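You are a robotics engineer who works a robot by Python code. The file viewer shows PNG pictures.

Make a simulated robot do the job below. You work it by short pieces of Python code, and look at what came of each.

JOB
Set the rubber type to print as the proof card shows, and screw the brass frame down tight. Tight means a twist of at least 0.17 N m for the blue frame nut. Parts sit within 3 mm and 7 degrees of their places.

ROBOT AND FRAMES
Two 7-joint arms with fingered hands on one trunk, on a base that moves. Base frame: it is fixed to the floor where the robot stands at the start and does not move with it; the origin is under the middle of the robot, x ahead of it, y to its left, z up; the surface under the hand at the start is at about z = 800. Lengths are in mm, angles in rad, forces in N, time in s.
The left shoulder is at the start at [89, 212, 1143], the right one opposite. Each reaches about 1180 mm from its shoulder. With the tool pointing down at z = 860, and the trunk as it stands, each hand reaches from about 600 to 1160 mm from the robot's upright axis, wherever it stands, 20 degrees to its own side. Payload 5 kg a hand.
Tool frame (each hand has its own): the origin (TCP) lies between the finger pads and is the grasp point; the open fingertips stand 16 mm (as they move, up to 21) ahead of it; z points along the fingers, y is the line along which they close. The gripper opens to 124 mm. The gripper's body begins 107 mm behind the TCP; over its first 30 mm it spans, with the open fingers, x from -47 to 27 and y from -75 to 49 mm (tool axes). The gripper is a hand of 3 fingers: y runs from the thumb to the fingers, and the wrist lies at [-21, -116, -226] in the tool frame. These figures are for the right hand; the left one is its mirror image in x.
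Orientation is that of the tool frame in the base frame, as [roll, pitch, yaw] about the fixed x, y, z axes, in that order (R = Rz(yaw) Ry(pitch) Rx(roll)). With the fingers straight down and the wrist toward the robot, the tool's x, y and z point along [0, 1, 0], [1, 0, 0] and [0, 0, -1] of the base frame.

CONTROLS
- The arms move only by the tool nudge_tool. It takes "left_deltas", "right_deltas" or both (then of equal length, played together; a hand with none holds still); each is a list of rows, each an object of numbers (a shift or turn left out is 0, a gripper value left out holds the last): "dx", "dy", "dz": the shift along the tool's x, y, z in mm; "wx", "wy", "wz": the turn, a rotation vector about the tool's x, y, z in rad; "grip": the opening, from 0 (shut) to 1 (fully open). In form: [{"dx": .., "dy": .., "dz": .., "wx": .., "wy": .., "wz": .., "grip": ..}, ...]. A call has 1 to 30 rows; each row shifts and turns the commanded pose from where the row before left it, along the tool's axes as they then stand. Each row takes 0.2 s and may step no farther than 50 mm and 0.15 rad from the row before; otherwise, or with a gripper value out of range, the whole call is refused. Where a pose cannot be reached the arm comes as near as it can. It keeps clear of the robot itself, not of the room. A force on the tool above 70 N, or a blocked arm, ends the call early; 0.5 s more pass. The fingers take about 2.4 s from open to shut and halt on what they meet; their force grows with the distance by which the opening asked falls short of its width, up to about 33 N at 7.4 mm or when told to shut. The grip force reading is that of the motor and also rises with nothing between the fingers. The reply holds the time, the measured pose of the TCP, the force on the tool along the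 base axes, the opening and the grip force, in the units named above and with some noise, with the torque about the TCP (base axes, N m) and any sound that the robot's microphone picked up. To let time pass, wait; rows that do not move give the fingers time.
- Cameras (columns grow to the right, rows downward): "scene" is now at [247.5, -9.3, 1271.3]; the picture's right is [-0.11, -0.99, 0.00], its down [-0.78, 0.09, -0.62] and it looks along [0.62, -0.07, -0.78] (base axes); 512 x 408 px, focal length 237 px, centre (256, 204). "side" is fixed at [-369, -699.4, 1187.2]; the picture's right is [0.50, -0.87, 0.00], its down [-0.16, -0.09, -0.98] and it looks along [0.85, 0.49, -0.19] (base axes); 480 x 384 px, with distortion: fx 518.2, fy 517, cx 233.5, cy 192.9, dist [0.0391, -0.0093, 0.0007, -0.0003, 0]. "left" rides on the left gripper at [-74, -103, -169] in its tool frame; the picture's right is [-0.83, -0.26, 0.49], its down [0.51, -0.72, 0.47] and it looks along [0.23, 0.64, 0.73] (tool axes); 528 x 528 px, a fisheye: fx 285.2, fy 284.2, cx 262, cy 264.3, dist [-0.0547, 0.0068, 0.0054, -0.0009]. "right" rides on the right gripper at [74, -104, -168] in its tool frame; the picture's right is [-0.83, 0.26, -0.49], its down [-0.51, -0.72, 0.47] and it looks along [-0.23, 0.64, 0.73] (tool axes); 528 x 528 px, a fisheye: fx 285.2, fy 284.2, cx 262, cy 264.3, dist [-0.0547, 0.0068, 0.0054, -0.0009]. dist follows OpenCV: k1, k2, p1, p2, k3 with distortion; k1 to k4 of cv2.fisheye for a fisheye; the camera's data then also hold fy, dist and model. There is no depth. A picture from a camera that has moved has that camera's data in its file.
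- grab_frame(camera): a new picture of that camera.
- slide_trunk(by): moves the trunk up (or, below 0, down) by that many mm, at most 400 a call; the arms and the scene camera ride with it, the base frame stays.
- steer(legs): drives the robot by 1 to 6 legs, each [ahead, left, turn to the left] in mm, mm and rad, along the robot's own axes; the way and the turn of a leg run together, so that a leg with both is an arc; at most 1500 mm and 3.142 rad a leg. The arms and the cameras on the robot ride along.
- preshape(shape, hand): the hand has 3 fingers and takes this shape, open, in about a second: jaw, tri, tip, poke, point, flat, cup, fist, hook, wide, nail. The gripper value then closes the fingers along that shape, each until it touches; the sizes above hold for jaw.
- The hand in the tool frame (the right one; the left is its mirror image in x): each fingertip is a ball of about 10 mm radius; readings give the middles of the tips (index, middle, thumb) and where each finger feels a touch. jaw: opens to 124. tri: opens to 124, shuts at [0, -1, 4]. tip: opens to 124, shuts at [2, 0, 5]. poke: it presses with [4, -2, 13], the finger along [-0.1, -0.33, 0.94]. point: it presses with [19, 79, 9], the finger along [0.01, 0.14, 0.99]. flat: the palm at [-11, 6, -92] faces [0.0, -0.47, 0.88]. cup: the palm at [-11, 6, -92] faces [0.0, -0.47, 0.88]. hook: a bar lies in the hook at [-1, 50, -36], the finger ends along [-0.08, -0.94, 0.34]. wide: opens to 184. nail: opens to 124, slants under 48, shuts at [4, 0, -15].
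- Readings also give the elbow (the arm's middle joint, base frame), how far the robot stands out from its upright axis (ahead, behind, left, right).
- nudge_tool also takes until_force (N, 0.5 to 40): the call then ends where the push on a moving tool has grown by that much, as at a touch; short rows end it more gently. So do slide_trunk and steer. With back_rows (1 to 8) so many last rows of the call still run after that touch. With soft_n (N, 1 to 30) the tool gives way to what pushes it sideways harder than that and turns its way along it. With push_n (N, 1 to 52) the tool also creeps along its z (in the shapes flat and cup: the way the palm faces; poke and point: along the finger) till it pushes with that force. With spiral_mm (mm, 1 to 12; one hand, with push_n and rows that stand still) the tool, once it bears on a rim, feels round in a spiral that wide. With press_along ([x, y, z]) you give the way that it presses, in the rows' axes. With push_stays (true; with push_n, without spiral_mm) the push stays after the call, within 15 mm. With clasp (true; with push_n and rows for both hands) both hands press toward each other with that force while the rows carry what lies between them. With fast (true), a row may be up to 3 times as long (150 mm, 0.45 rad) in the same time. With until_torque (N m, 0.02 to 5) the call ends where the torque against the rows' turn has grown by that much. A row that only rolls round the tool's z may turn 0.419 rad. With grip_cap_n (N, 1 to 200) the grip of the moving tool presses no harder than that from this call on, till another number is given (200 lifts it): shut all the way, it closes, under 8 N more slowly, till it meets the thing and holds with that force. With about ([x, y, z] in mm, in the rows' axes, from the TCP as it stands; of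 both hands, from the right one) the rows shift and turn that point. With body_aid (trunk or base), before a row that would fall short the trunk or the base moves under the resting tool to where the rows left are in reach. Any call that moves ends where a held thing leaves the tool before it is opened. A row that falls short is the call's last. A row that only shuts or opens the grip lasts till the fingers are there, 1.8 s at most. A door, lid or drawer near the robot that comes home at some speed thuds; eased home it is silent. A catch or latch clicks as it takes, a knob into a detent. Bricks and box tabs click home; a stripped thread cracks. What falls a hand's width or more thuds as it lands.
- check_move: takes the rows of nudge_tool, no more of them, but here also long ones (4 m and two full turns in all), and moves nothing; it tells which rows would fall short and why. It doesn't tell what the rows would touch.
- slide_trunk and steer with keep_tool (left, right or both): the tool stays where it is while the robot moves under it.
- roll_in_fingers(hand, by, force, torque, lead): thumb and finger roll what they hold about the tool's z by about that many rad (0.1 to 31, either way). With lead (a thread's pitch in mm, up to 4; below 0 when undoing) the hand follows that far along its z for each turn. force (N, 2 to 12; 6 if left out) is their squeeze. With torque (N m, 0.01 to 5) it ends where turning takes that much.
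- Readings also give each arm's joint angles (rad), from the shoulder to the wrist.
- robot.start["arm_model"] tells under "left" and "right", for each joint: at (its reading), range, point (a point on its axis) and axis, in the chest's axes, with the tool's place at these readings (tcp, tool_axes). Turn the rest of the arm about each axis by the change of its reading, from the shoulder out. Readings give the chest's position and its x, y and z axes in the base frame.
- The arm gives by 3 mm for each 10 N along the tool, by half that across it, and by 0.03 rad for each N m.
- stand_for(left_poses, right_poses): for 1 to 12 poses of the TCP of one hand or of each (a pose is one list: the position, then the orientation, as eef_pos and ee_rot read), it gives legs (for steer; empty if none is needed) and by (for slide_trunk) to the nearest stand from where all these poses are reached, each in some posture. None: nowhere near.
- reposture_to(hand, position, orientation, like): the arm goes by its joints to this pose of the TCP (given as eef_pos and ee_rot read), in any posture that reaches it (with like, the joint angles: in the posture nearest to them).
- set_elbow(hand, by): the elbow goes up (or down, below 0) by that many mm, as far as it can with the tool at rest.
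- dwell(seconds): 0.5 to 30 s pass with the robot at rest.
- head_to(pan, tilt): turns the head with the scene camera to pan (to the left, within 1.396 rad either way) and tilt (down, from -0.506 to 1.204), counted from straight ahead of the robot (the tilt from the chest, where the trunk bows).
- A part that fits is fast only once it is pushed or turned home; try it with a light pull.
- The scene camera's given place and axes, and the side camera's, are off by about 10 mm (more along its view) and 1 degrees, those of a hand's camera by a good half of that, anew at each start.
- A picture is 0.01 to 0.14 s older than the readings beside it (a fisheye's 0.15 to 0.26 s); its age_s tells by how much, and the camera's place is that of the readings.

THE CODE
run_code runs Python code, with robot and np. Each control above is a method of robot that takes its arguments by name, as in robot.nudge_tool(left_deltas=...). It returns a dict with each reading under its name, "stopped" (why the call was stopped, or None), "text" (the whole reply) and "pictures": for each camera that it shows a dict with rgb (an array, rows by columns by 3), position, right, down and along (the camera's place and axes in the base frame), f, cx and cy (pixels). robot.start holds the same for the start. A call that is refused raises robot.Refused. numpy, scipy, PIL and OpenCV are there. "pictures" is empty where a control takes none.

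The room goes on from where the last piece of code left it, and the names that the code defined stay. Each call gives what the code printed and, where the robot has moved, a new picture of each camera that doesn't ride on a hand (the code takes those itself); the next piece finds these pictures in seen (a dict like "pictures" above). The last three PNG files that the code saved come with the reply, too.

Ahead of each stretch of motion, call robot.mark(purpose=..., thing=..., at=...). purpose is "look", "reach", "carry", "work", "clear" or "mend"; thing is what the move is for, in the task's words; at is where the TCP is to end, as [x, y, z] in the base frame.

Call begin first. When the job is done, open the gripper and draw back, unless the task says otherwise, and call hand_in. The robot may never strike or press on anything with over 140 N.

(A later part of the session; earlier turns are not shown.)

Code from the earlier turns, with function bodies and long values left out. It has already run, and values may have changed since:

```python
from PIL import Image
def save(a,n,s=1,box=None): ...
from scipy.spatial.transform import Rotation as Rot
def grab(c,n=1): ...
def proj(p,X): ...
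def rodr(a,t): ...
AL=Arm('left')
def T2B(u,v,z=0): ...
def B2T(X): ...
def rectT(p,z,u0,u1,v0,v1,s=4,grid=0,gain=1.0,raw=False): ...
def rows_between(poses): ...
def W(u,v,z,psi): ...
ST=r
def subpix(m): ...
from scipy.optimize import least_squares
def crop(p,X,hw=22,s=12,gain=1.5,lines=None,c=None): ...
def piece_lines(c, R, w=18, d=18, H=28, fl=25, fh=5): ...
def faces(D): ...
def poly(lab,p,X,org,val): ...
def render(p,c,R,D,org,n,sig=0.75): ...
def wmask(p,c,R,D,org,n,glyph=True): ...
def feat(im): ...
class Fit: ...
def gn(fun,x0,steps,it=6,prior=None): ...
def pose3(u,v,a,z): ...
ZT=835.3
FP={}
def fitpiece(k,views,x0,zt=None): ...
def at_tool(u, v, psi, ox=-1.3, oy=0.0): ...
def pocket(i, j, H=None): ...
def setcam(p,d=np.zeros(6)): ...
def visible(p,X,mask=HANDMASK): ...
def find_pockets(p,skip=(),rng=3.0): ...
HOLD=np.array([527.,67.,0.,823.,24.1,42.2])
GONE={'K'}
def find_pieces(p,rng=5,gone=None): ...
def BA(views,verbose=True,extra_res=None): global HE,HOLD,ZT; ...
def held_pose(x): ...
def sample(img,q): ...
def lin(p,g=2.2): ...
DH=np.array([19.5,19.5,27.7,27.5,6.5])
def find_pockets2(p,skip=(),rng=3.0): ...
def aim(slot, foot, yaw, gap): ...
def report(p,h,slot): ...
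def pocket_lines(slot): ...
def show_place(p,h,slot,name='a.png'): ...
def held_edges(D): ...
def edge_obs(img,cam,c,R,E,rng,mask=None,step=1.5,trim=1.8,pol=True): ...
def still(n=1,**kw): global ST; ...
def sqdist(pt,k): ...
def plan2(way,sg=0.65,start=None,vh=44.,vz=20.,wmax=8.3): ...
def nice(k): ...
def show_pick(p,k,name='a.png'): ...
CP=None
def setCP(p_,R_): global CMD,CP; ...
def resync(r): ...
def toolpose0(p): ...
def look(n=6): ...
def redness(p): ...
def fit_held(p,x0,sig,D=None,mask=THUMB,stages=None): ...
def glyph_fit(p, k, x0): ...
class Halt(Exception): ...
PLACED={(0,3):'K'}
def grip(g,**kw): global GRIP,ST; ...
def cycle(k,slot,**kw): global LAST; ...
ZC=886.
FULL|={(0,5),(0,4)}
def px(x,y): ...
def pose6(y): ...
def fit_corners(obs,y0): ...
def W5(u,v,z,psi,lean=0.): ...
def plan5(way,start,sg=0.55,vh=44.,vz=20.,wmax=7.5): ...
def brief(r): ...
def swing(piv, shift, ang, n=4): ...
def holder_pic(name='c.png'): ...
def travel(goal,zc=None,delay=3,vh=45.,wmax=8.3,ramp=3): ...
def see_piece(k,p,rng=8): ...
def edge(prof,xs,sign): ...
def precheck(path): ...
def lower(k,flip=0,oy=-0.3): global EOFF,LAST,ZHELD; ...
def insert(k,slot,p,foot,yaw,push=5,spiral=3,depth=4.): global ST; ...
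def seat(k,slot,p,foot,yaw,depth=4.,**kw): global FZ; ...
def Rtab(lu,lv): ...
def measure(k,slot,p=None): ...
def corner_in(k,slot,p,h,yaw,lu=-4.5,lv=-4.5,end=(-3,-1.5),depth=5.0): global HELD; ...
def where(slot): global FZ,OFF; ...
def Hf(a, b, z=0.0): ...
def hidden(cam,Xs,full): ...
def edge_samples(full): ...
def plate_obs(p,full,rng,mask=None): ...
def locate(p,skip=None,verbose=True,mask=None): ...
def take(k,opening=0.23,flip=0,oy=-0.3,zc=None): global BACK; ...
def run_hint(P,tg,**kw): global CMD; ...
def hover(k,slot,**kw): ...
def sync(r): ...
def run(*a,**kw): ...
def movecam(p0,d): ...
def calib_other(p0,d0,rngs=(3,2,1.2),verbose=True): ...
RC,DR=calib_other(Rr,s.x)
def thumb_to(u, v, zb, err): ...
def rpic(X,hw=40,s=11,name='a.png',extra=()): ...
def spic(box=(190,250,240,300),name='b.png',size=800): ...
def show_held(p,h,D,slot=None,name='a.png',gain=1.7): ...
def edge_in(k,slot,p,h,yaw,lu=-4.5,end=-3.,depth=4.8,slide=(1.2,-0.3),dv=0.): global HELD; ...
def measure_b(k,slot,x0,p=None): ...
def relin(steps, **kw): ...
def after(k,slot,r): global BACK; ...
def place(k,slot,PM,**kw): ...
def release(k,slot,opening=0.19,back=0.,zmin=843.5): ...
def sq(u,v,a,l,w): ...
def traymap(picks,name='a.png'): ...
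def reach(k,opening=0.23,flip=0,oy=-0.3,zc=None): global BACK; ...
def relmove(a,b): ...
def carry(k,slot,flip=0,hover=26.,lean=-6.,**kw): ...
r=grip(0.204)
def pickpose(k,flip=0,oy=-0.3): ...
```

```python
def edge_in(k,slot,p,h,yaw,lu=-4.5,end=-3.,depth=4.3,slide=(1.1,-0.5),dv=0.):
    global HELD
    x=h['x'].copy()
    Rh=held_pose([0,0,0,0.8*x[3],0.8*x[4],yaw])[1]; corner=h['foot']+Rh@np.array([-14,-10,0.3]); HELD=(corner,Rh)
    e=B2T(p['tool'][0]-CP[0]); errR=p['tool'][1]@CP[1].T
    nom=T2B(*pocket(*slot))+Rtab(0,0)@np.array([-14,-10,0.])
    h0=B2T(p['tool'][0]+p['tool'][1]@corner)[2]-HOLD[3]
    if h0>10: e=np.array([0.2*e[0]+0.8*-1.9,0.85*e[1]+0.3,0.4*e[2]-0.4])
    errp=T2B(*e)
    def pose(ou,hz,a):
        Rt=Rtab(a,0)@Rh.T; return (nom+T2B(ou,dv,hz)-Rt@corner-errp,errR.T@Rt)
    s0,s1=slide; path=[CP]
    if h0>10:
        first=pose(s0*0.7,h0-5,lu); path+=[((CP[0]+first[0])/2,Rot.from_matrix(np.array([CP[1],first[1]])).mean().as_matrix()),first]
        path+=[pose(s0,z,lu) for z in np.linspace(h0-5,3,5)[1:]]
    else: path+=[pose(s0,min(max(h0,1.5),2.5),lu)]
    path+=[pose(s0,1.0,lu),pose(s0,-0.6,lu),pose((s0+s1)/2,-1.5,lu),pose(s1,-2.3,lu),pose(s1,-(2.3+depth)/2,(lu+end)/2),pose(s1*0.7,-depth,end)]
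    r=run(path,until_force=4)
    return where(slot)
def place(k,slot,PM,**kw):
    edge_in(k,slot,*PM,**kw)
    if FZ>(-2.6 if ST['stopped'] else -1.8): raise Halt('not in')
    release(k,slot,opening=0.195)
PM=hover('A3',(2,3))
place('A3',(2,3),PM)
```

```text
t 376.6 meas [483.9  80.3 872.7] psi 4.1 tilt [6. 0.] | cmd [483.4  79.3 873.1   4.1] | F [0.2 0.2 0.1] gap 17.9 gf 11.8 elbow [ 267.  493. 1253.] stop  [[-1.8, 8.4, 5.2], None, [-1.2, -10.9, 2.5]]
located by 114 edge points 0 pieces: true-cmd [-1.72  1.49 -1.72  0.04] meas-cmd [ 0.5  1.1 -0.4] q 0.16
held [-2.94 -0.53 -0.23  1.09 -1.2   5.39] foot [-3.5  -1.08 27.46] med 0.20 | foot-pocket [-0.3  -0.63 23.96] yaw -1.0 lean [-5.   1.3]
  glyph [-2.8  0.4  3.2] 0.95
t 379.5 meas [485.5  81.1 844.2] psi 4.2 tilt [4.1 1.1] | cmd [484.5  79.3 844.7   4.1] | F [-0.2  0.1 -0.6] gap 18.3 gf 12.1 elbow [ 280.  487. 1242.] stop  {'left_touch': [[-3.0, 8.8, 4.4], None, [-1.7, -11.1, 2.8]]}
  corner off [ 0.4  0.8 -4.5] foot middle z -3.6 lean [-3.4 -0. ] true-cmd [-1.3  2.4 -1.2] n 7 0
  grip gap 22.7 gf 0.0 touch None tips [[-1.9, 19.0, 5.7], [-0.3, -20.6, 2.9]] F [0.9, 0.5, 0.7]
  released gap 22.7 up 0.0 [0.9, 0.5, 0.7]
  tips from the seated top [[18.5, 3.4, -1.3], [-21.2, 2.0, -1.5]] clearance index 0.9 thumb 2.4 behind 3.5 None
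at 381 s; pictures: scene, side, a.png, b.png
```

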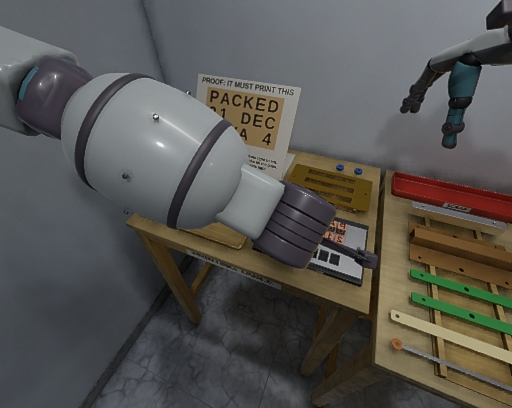

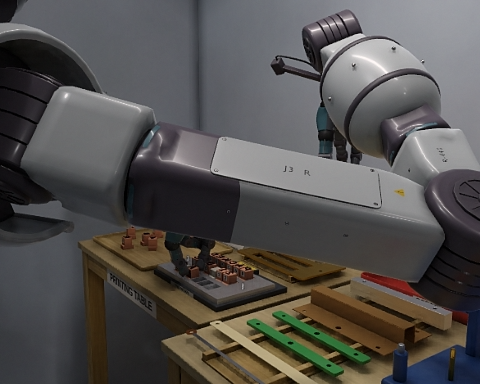

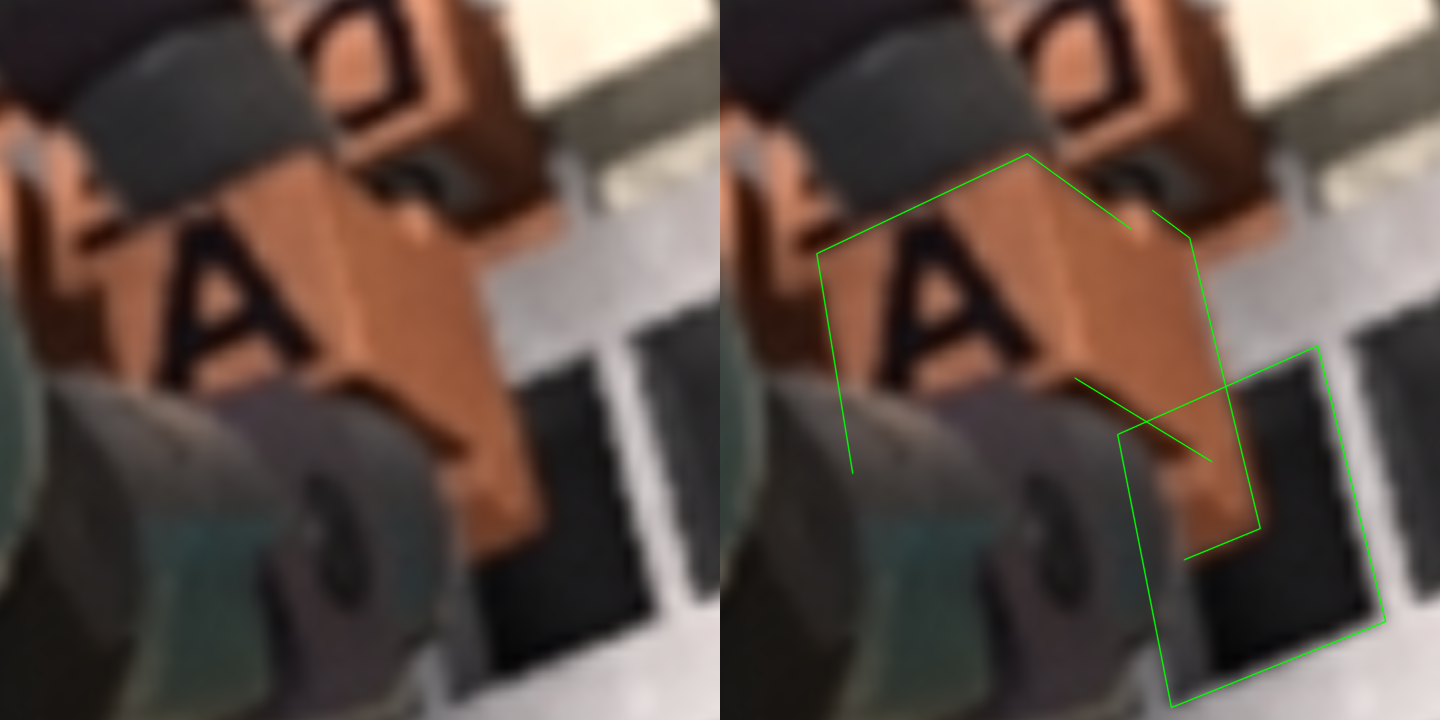

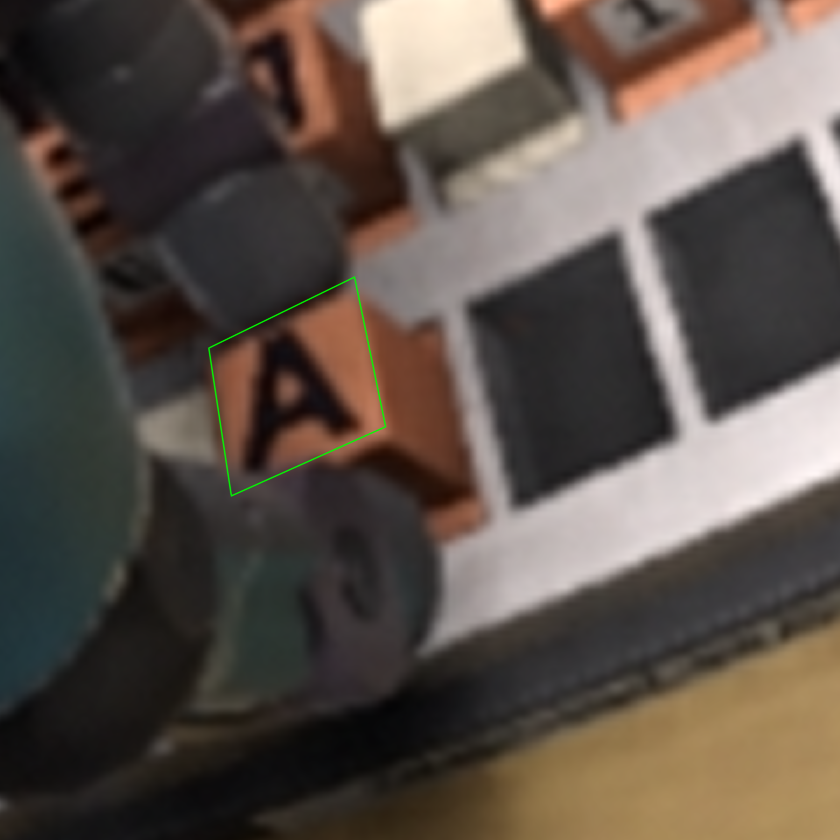

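```python
reach('V'); lower('V')
def holder_pic(name='c.png'):
    R_=movecam(grab('right',6),DR); Dd=grab('side',6)
    a=rectT(R_,838,455,600,-25,155,4,0,1.1); b=np.array(Image.fromarray(Dd['rgb']).crop((165,240,260,305)).resize((848,580),Image.LANCZOS))
    save(np.hstack([a,np.clip(b*1.3,0,255).astype(np.uint8)]),name)
holder_pic()
```

```text
t 385.6 meas [529.3 474.4 855.2] psi -96.6 tilt [-0.3  0. ] | cmd [529.  473.8 857.3 -96.5] | F [-0.2 -1.3  0.7] gap 31.3 gf 0.1 elbow [ 129.  610. 1154.] stop  {}
  joints [2.194, 0.761, -1.784, 1.356, 2.295, -1.422, -1.653] margin 0.57 [[-2.3, 24.1, 5.1], [0.3, -25.6, 3.3]]
  camera ok true-cmd [ 0.5  0.2 -0. ]
t 388.2 meas [529.5 473.7 831.7] psi -96.6 tilt [-0.2  0.1] | cmd [528.5 473.7 832.5 -96.5] | F [-0.4 -0.5  0.1] gap 15.0 gf 12.2 elbow [ 131.  611. 1142.] stop  {'left_touch': [[-2.4, 9.4, 4.7], None, [0.3, -11.6, 3.1]]}
  ZHELD 0.4
at 388 s; pictures: scene, side, d.png, c.png
```

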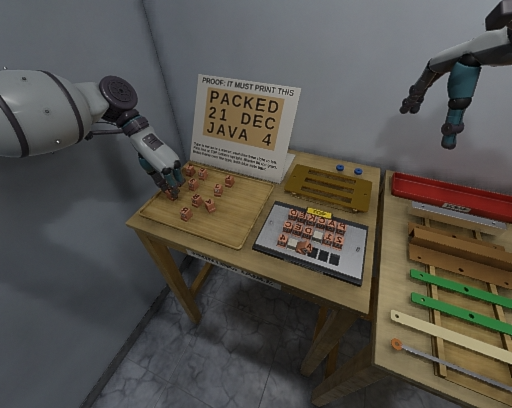

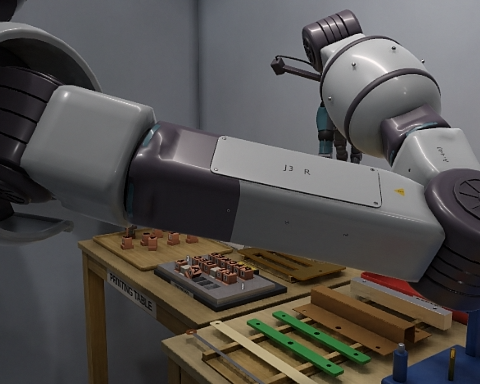

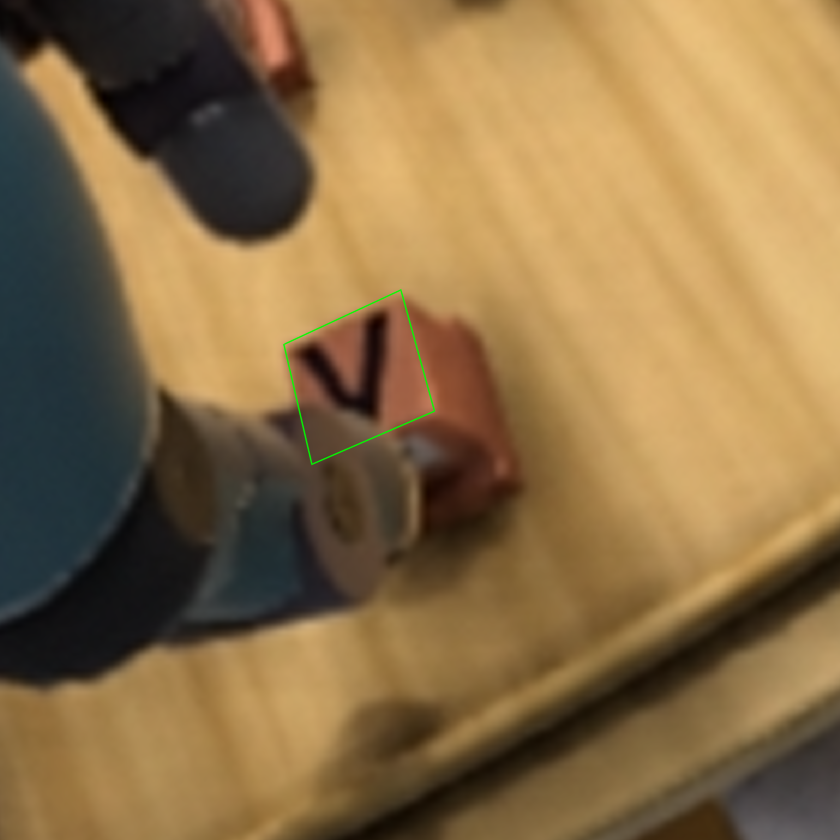

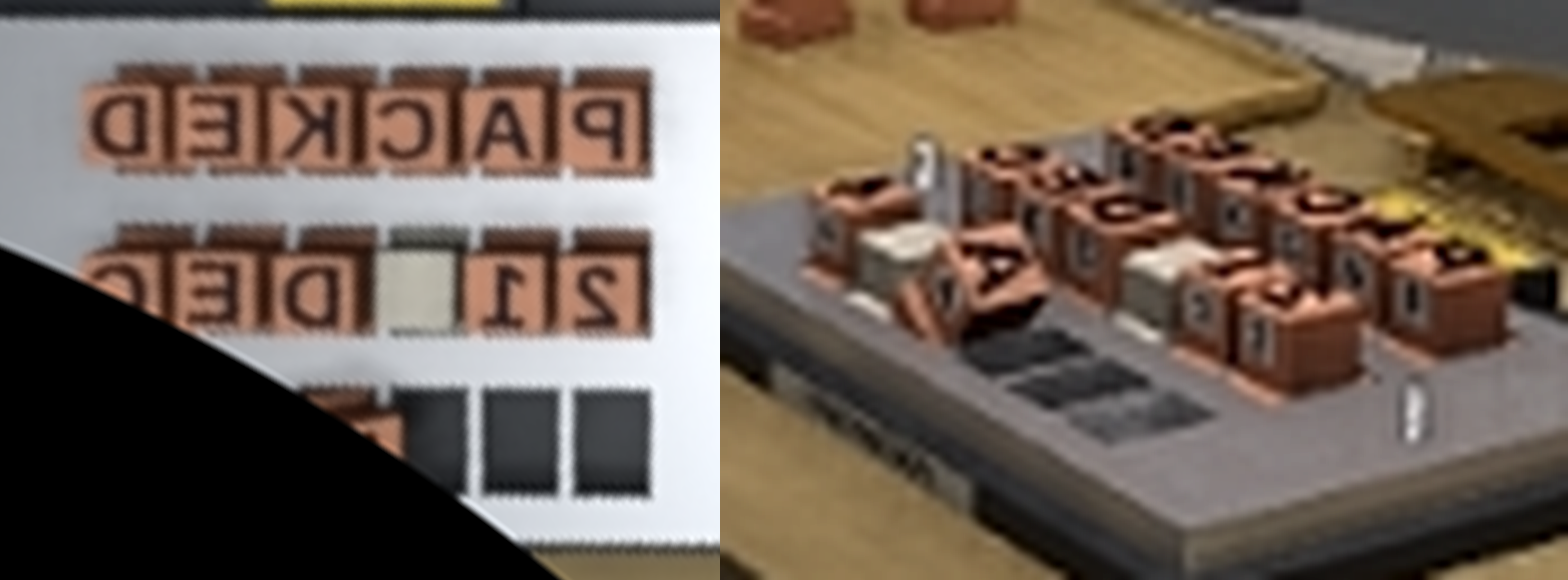

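```python
S_=grab('scene',12); D_=grab('side',12); R_=movecam(grab('right',8),DR)
def fixcam(p0,pts):
    X=np.array([a for a,b in pts]); Q=np.array([b for a,b in pts])
    s=least_squares(lambda d:np.r_[d[:3]/10,d[3:]/0.017,(proj(movecam(p0,d),X)-Q).ravel()/0.4],np.zeros(6),x_scale=[1,1,1,.002,.002,.002]); return movecam(p0,s.x),s.x
def outlines(skip=()):
    L=[]
    for sl in FULL:
        if sl not in skip: L+=piece_lines(T2B(*pocket(*sl))+[0,0,14 if PLACED[sl][0]=='b' else 20],Rtab(0,0),19.5,19.5)[:1]
    for i in range(3):
        for j in range(6):
            if (i,j) not in FULL: L+=pocket_lines((i,j))
    return L+[[Hf(68,118),Hf(68,-118),Hf(-68,-118),Hf(-68,118),Hf(68,118)]]
c=T2B(490,70,830)
save(np.hstack([crop(S_,c,28,14,1.3,None),crop(S_,c,28,14,1.3,outlines([(2,3)]))]),'a.png')
save(np.hstack([crop(D_,c,28,14,1.5,None),crop(D_,c,28,14,1.5,outlines([(2,3)]))]),'b.png')
print(proj(S_,c),proj(D_,c))
```

```text
[304.17085052 246.65890863] [202.78038742 271.91714799]
at 388 s; pictures: a.png, b.png
```

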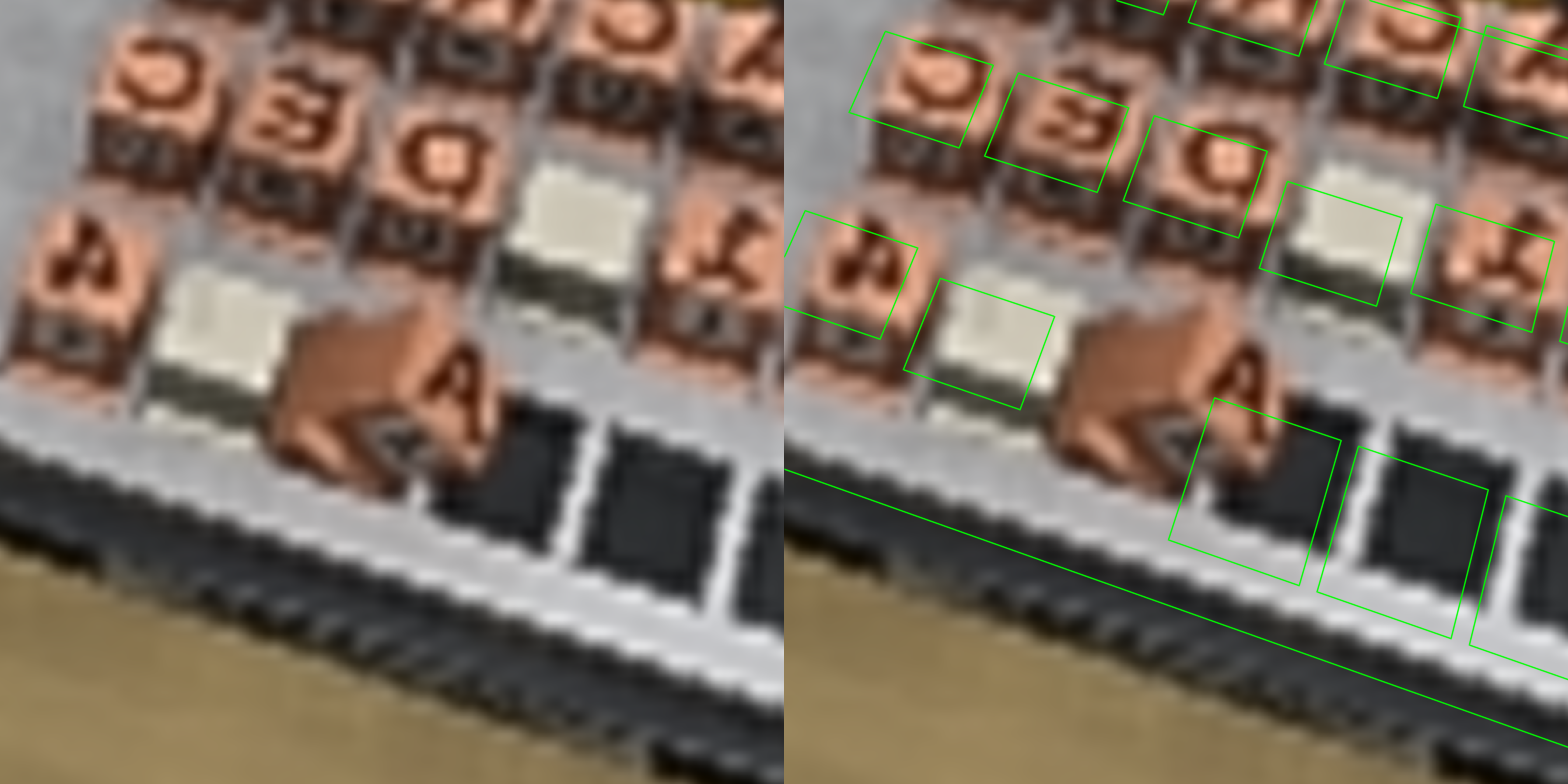

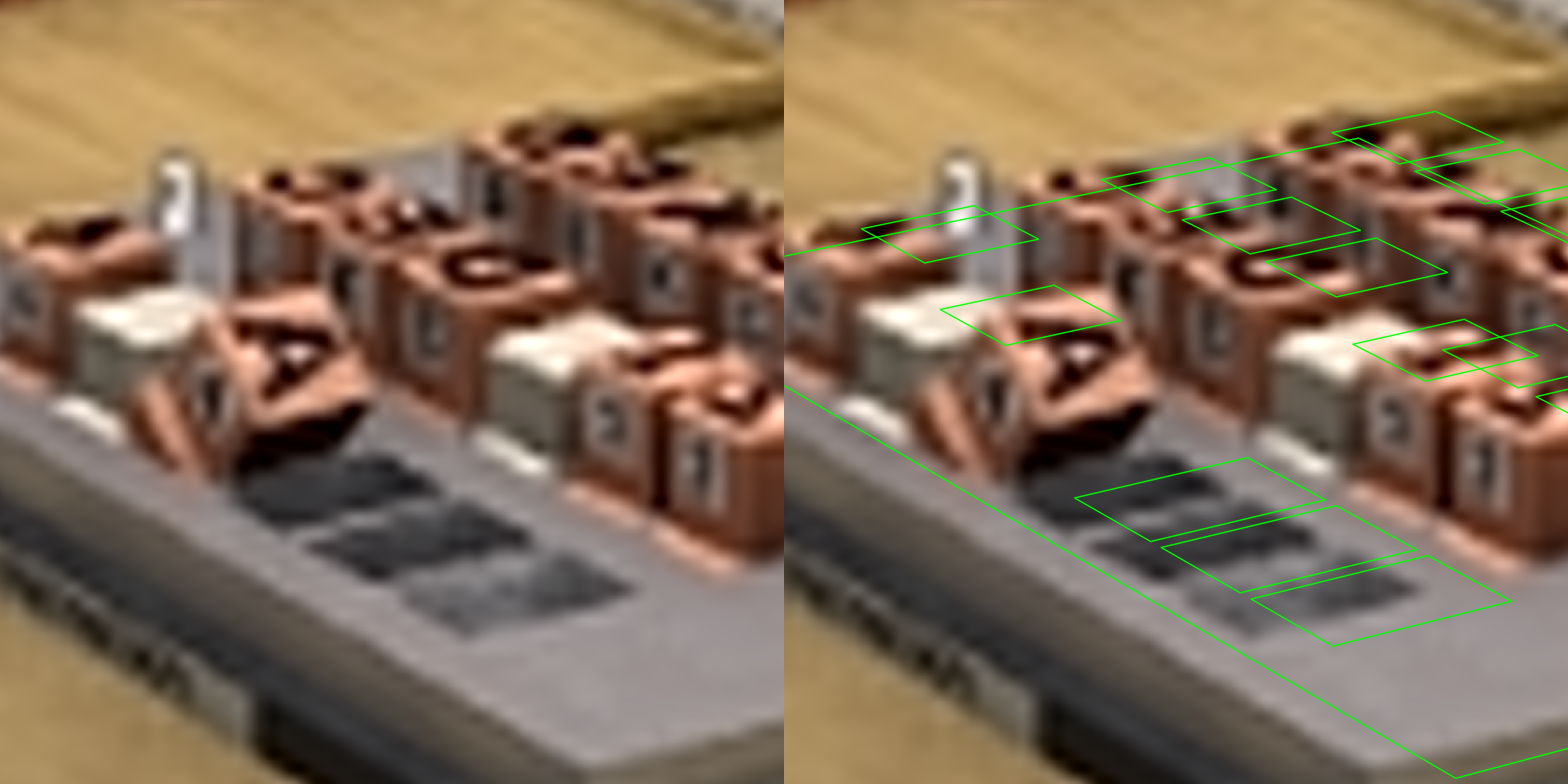

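```python
def cp(p,c,xy,hw=28,s=14): return proj(p,c)-hw+np.array(xy,float)/s
top=lambda sl:T2B(*pocket(*sl))+[0,0,0 if sl not in FULL else 14 if PLACED[sl][0]=='b' else 19.7]
SC,_=fixcam(S_,[(top(sl),cp(S_,c,xy)) for sl,xy in (((1,2),(582,222)),((2,4),(228,325)),((2,5),(85,265)),((1,3),(440,162)),((1,5),(160,78)),((2,1),(652,528)))])
DC,DSIDE=fixcam(D_,[(top(sl),cp(D_,c,xy)) for sl,xy in (((1,2),(575,345)),((2,1),(420,540)),((2,0),(515,592)),((1,3),(490,275)),((2,5),(85,240)))])
loc=np.array([[10,10,0],[10,-10,0],[-10,-10,0],[-10,10,0]])*0.98
qs=[cp(S_,c,xy) for xy in ((440,292),(503,378),(482,480),(400,400))]; qd=[cp(D_,c,xy) for xy in ((325,288),(375,388),(250,425),(205,312))]
def poseA(x): return T2B(*x[:3]),Rtab(0,0)@Rot.from_euler('xyz',x[3:6],degrees=True).as_matrix()
def res(x):
    cc,R=poseA(x); X=cc+loc@R.T; return np.r_[(proj(SC,X)-qs).ravel(),(proj(DC,X)-qd).ravel(),x[4:6]/8]
s=least_squares(res,[484,64,840,40,0,0]); XA=s.x; print(XA.round(1),s.fun.round(1))
cc,R=poseA(XA); print('bottom right edge',B2T(cc+R@[0,-10,-28]),'bottom left',B2T(cc+R@[0,10,-28]),pocket(2,3))
L=piece_lines(cc,R,19.6,19.6,28,28,8)
save(np.hstack([crop(SC,c,28,14,1.3,L),crop(DC,c,28,14,1.5,L)]),'a.png')
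```

```text
[483.6  64.6 838.8  43.7  -1.1  -1.1] [-0.4  0.7  0.4  0.1 -0.4 -0.2  0.  -0.1 -0.1 -0.5  0.   0.5  0.5 -0.1  0.  -0.3 -0.1 -0.1]
bottom right edge [484.3955052   76.70004397 811.63527928] bottom left [484.48198038  91.1686632  825.44294307] [484.05263596  77.78863495 819.9812728 ]
at 388 s; pictures: a.png
```

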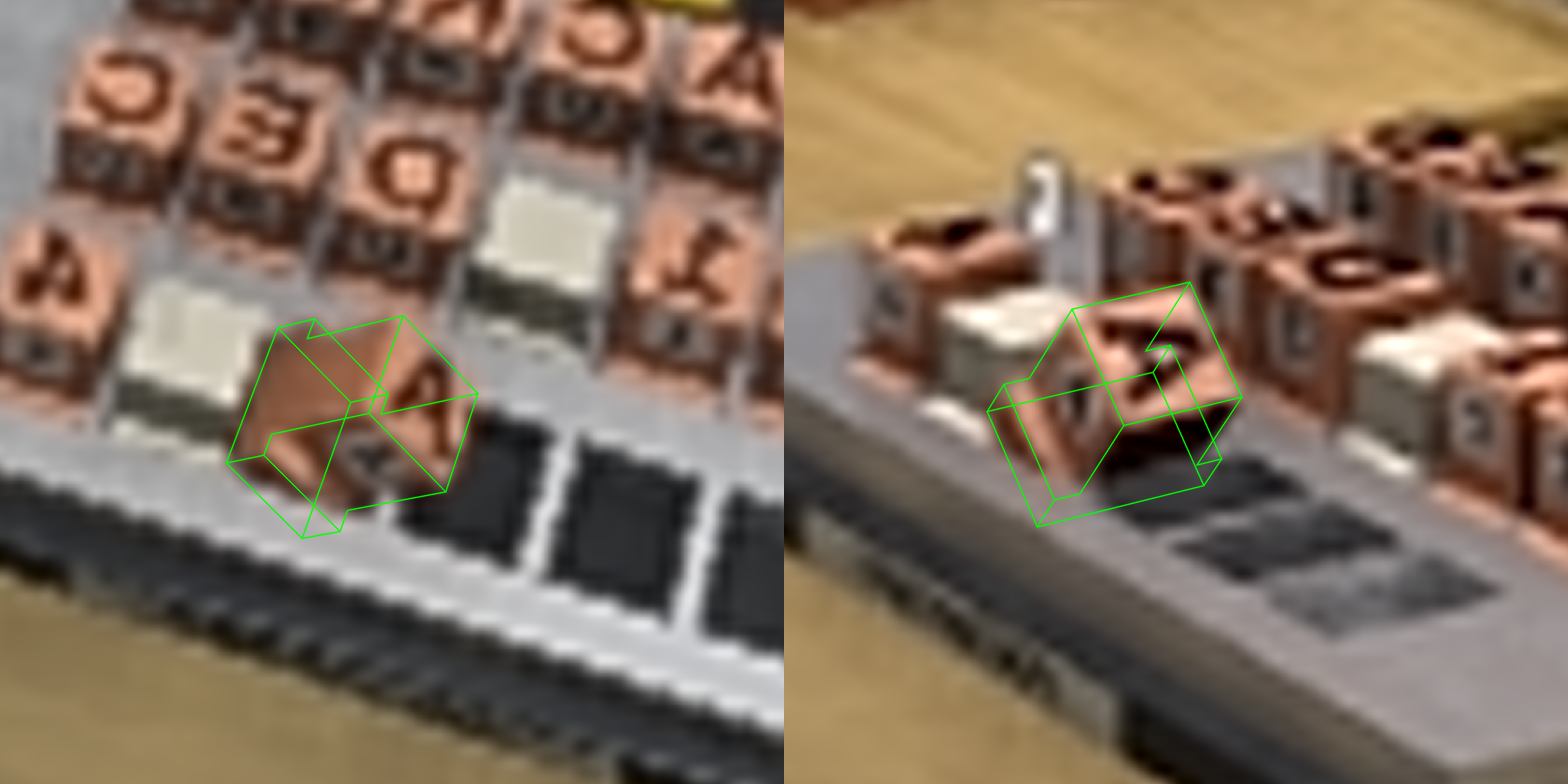

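```python
def grasp_for(cc,R,x=(-1.5,-0.3,0.7)):
    Rt=R@held_pose([0,0,0,0,0,3.5])[1].T; return cc-Rt@np.array(x),Rt
ccA,RA=poseA([484.0,64.4,838.9,43.5,0,0]); G=grasp_for(ccA,RA); print(B2T(G[0]),B2T(G[1][:,2]),B2T(G[1][:,1]))
UP=(G[0]-G[1][:,2]*26,G[1]); print(B2T(UP[0]))
UAX=T2B(1,0,0)
goal=np.r_[B2T(UP[0]),HOLD[2]+3.5]; path=travel(goal,ZC-4,3); n=len(path); fr=np.clip((np.arange(n)-(n-12))/10.,0,1); fr=fr*fr*(3-2*fr)
PATH=[CP]+[(W(*w)[0],rodr(Rtab(0,0)[:,0],np.radians(43.5*f))@W(*w)[1]) for w,f in zip(path[1:],fr[1:])]
print(n,np.degrees(Rot.from_matrix(PATH[-1][1]@G[1].T).magnitude()),np.round(path[:,2]))
rows=rows_between(PATH); print(max(np.linalg.norm([r_.get('wx',0),r_.get('wy',0),r_.get('wz',0)]) for r_ in rows))
r=robot.check_move(left_deltas=rows_between(PATH+[G])); print(r['text'])
```

```text
[484.21085983  65.01645342 840.45097496] [ 0.00333843  0.68834648 -0.72537437] [0.99833783 0.03944169 0.04202304]
[484.12406053  47.11944494 859.3107086 ]
21 2.189349368229602e-15 [833. 838. 849. 864. 877. 882. 882. 882. 882. 882. 882. 882. 882. 882. 882. 882. 882. 879. 869. 862. 859.]
0.17484129065562465
every row is in reach
left fingertips at the last pose, as now bent (base frame): [[481.0, -155.0, 835.0], [445.0, -179.0, 895.0], [449.0, -140.0, 837.0]]
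at 388 s; pictures: scene, side
```

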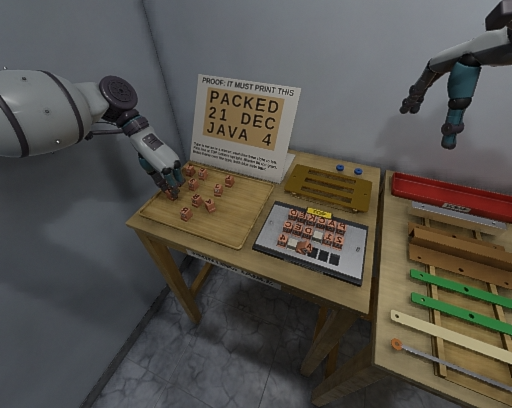

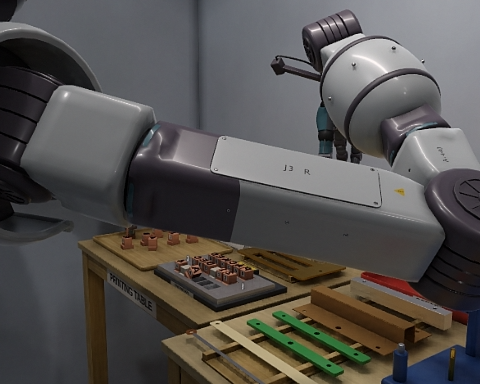

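```python
robot.mark(purpose='mend',thing='rubber type A (tilted in its pocket)',at=list(G[0]))
r=grip(0.235)
p=locate(look(6)); x,e=fitpiece('V',[p],FP['V']); print('V now',x.round(1),np.round(FP['V'],1)); VNEW=x
goal=np.r_[B2T(UP[0]),HOLD[2]+3.5]; path=travel(goal,ZC-4,3,wmax=6.6); n=len(path); fr=np.clip((np.arange(n)-(n-15))/13.,0,1); fr=fr*fr*(3-2*fr)
PATH=[CP]+[(W(*w)[0],rodr(Rtab(0,0)[:,0],np.radians(43.5*f))@W(*w)[1]) for w,f in zip(path[1:],fr[1:])]
rows=rows_between(PATH); m=max(np.linalg.norm([r_.get('wx',0),r_.get('wy',0),r_.get('wz',0)]) for r_ in rows); print(n,m)
if m>0.149: raise Halt('too fast')
r=run(PATH); GONE.discard('V'); FULL.discard((2,3))
print(r['left_joint angles'],AL.margin(np.array(r['left_joint angles'])).round(2),r['left_fingertips'][::2])
p=locate(look(8)); L=piece_lines(ccA,RA,19.6,19.6,28,28,8)
save(np.hstack([crop(p,ccA,50,8,1.6,None),crop(p,ccA,50,8,1.6,L+outlines([(2,3)]))]),'a.png'); print(B2T(p['tool'][0]-CP[0]))
```

```text
grip gap 28.8 gf 0.1 touch None tips [[-0.9, 24.1, 4.6], [-1.3, -26.8, 3.5]] F [-1.0, 0.0, 0.1]
located by 46 edge points 2 pieces: true-cmd [-0.24  0.17 -0.57  0.05] meas-cmd [ 1.   0.  -0.8] q 0.30
V now [ 526.8  475.  -103. ] [ 527.5  474.3 -100. ]
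24 0.1396226544292906
t 394.8 meas [486.6  48.8 857.5] psi 2.0 tilt [ 0.3 39.2] | cmd [484.1  47.1 859.3   2.3] | F [ 0.   0.  -0.1] gap 28.8 gf 0.0 elbow [ 383.  306. 1216.] stop  {}
[2.342, -0.098, -1.939, 2.077, 0.951, -1.93, 1.508] [0.63 0.3  0.63 0.44 1.91 0.08 1.49] [[-0.9, 24.1, 4.6], [-1.3, -26.8, 3.5]]
located by 90 edge points 0 pieces: true-cmd [-1.05 -0.99  0.67 -0.11] meas-cmd [ 2.5  1.7 -1.8] q 0.20
[-1.05349265 -0.9934179   0.66970894]
at 395 s; pictures: scene, side, a.png
```

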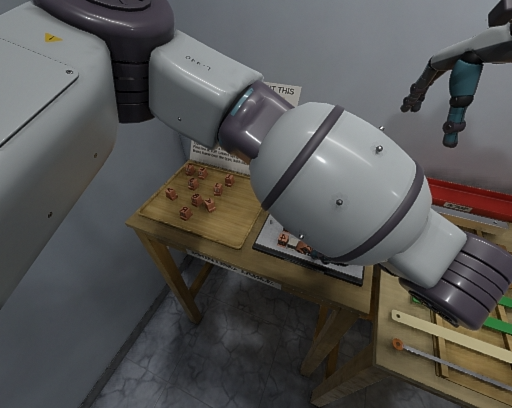

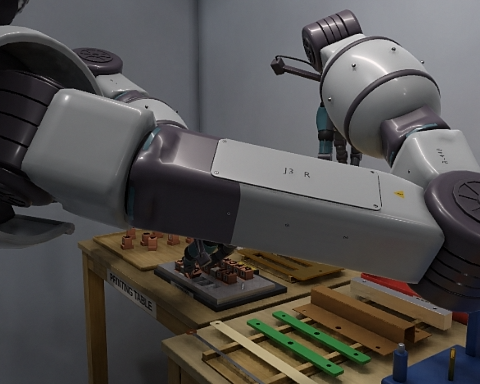

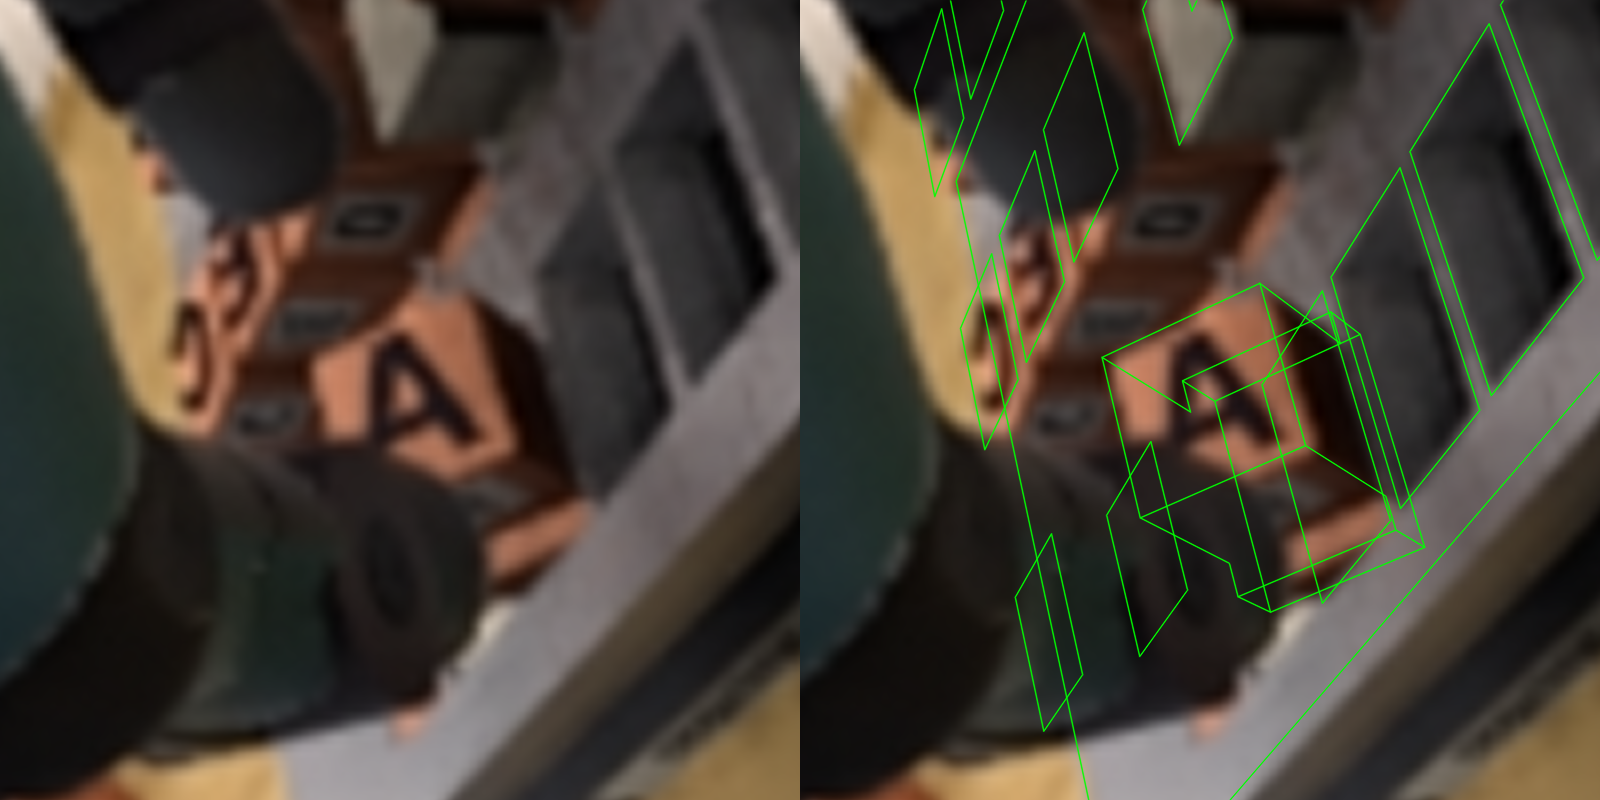

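```python
ql=[cp(p,ccA,xy,50,8) for xy in ((311,361),(470,291),(519,453))]
def res(x):
    cc,R=poseA(x); X=cc+loc@R.T; e=B2T(cc+R@[0,-10,-28])
    return np.r_[(proj(SC,X)-qs).ravel()/0.5,(proj(DC,X)-qd).ravel()/0.5,(proj(p,X[:3])-ql).ravel()/0.4,x[4:6]/1.5,(e[2]-812)/0.4,(e[0]-484.05)/0.4]
s=least_squares(res,XA); XA=s.x; print(XA.round(1),s.fun.round(1))
ccA,RA=poseA(XA); print('bottom right edge',B2T(ccA+RA@[0,-10,-28]),'bottom left',B2T(ccA+RA@[0,10,-28]))
G=grasp_for(ccA,RA,(-1.7,-0.3,0.7)); err=p['tool'][0]-CP[0]
print('rot diff',np.degrees(Rot.from_matrix(G[1]@p['tool'][1].T).as_rotvec()).round(1),'move in tool axes',(p['tool'][1].T@(G[0]-p['tool'][0])).round(1))
save(crop(p,ccA,50,8,1.6,piece_lines(ccA,RA,19.6,19.6,28,28,8)),'a.png')
tg=G[0]-err; d=tg-CP[0]; az=CP[1][:,2]; dl=d-az*(d@az); dz=d@az
PATH=[CP]+[(CP[0]+dl*min(1,0.7+3*f)+az*dz*f,CP[1]) for f in (0.08,0.3,0.55,0.78,0.94,1.0)]
print(robot.check_move(left_deltas=rows_between(PATH))['text'])
```

```text
[483.4  64.6 838.   47.3  -0.6  -0.5] [-0.6  1.8  0.2  0.7 -1.2  0.2  0.4  0.3 -0.3 -0.5 -0.4  2.2  0.7  0.9  0.2 -0.2 -1.5 -0.3 -0.1 -0.4 -0.6 -0.2 -0.4 -0.3 -0.8 -0.4]
bottom right edge [483.89239476  78.42495269 811.68267425] bottom left [483.91197902  91.98423454 826.38456162]
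rot diff [ 3.5 -2.2 -0.2] move in tool axes [ 0.1  0.3 27.9]
every row is in reach
left fingertips at the last pose, as now bent (base frame): [[490.0, -156.0, 835.0], [448.0, -173.0, 889.0], [444.0, -137.0, 835.0]]
at 395 s; pictures: scene, side, a.png
```

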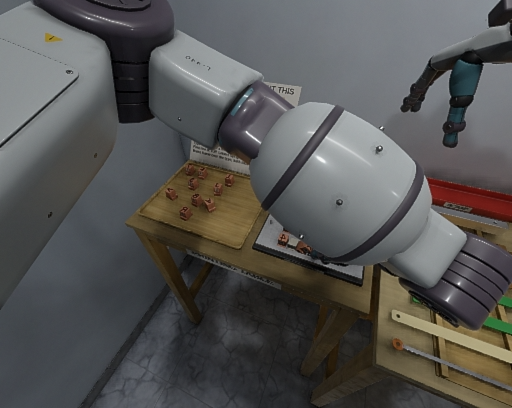

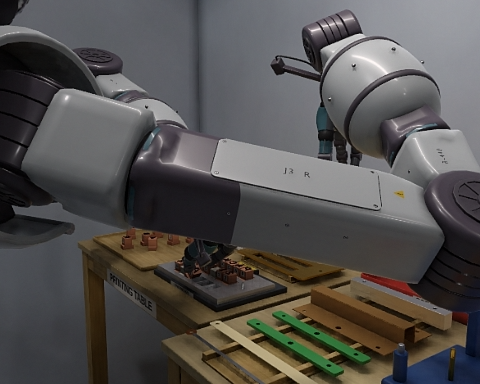

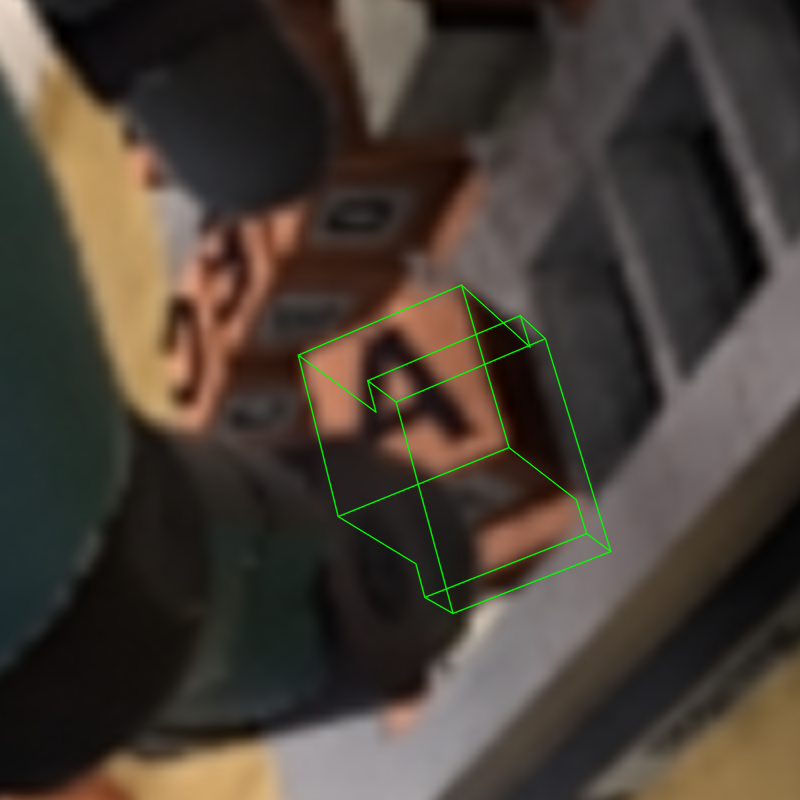

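```python
G=grasp_for(ccA,RA,(-1.7,0.5,1.0)); tg=G[0]-err; d=tg-CP[0]; az=CP[1][:,2]; dl=d-az*(d@az); dz=d@az
PATH=[CP]+[(CP[0]+dl*min(1,0.7+3*f)+az*dz*f,CP[1]) for f in (0.08,0.3,0.55,0.78,0.94,1.0)]
r=run(PATH,{0:0.19},until_force=3)
p=locate(look(6)); pt,Rt=p['tool']; print('piece top in tool',(Rt.T@(ccA-pt)).round(1),r['left_fingertips'][::2])
save(crop(p,ccA,50,8,1.6,piece_lines(ccA,RA,19.6,19.6,28,28,8)[:1]),'a.png')
q=Rt.T@(ccA-pt)
if r['stopped'] or abs(q[0]+1.7)>2.5 or not -2<q[2]<2.2 or abs(q[1])>2.2: raise Halt('check')
r=grip(0.,grip_cap_n=10)
p=locate(look(8)); ZHELD=float(q[2])
h=fit_held(p,[q[0],0,ZHELD,0,3.5,4],np.array([2,1,0.7,2,3,2.5])); print(h['x'].round(2),h['med']); show_held(p,h,DH,name='b.png')
```

```text
t 396.5 meas [483.3  66.2 838.8] psi 2.3 tilt [ 0.2 39.3] | cmd [483.9  66.  839.2   2.1] | F [-0.5 -0.1  1. ] gap 25.1 gf 0.0 elbow [ 380.  337. 1164.] stop  {'left_touch': [[-5.8, 33.3, 0.2], None, None]}
located by 68 edge points 0 pieces: true-cmd [-1.26 -1.59  0.94 -0.05] meas-cmd [-0.6  0.2 -0.4] q 0.19
piece top in tool [-1.4  0.7  1.7] [[-1.9, 21.4, 5.1], [0.3, -22.7, 3.6]]
  grip gap 19.6 gf 4.2 touch [[-1.9, 9.6, 4.5], None, [-1.5, -10.3, 3.5]] tips [[-2.6, 17.0, 5.6], [0.5, -19.4, 3.5]] F [0.2, -0.4, 0.3]
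located by 65 edge points 0 pieces: true-cmd [-1.72 -0.33 -0.53 -0.05] meas-cmd [-0.2  0.1 -0.6] q 0.20
[-1.63  1.16  1.13 -1.9   1.43  2.15] 0.2530405530496684
at 398 s; pictures: scene, side, a.png, b.png
```

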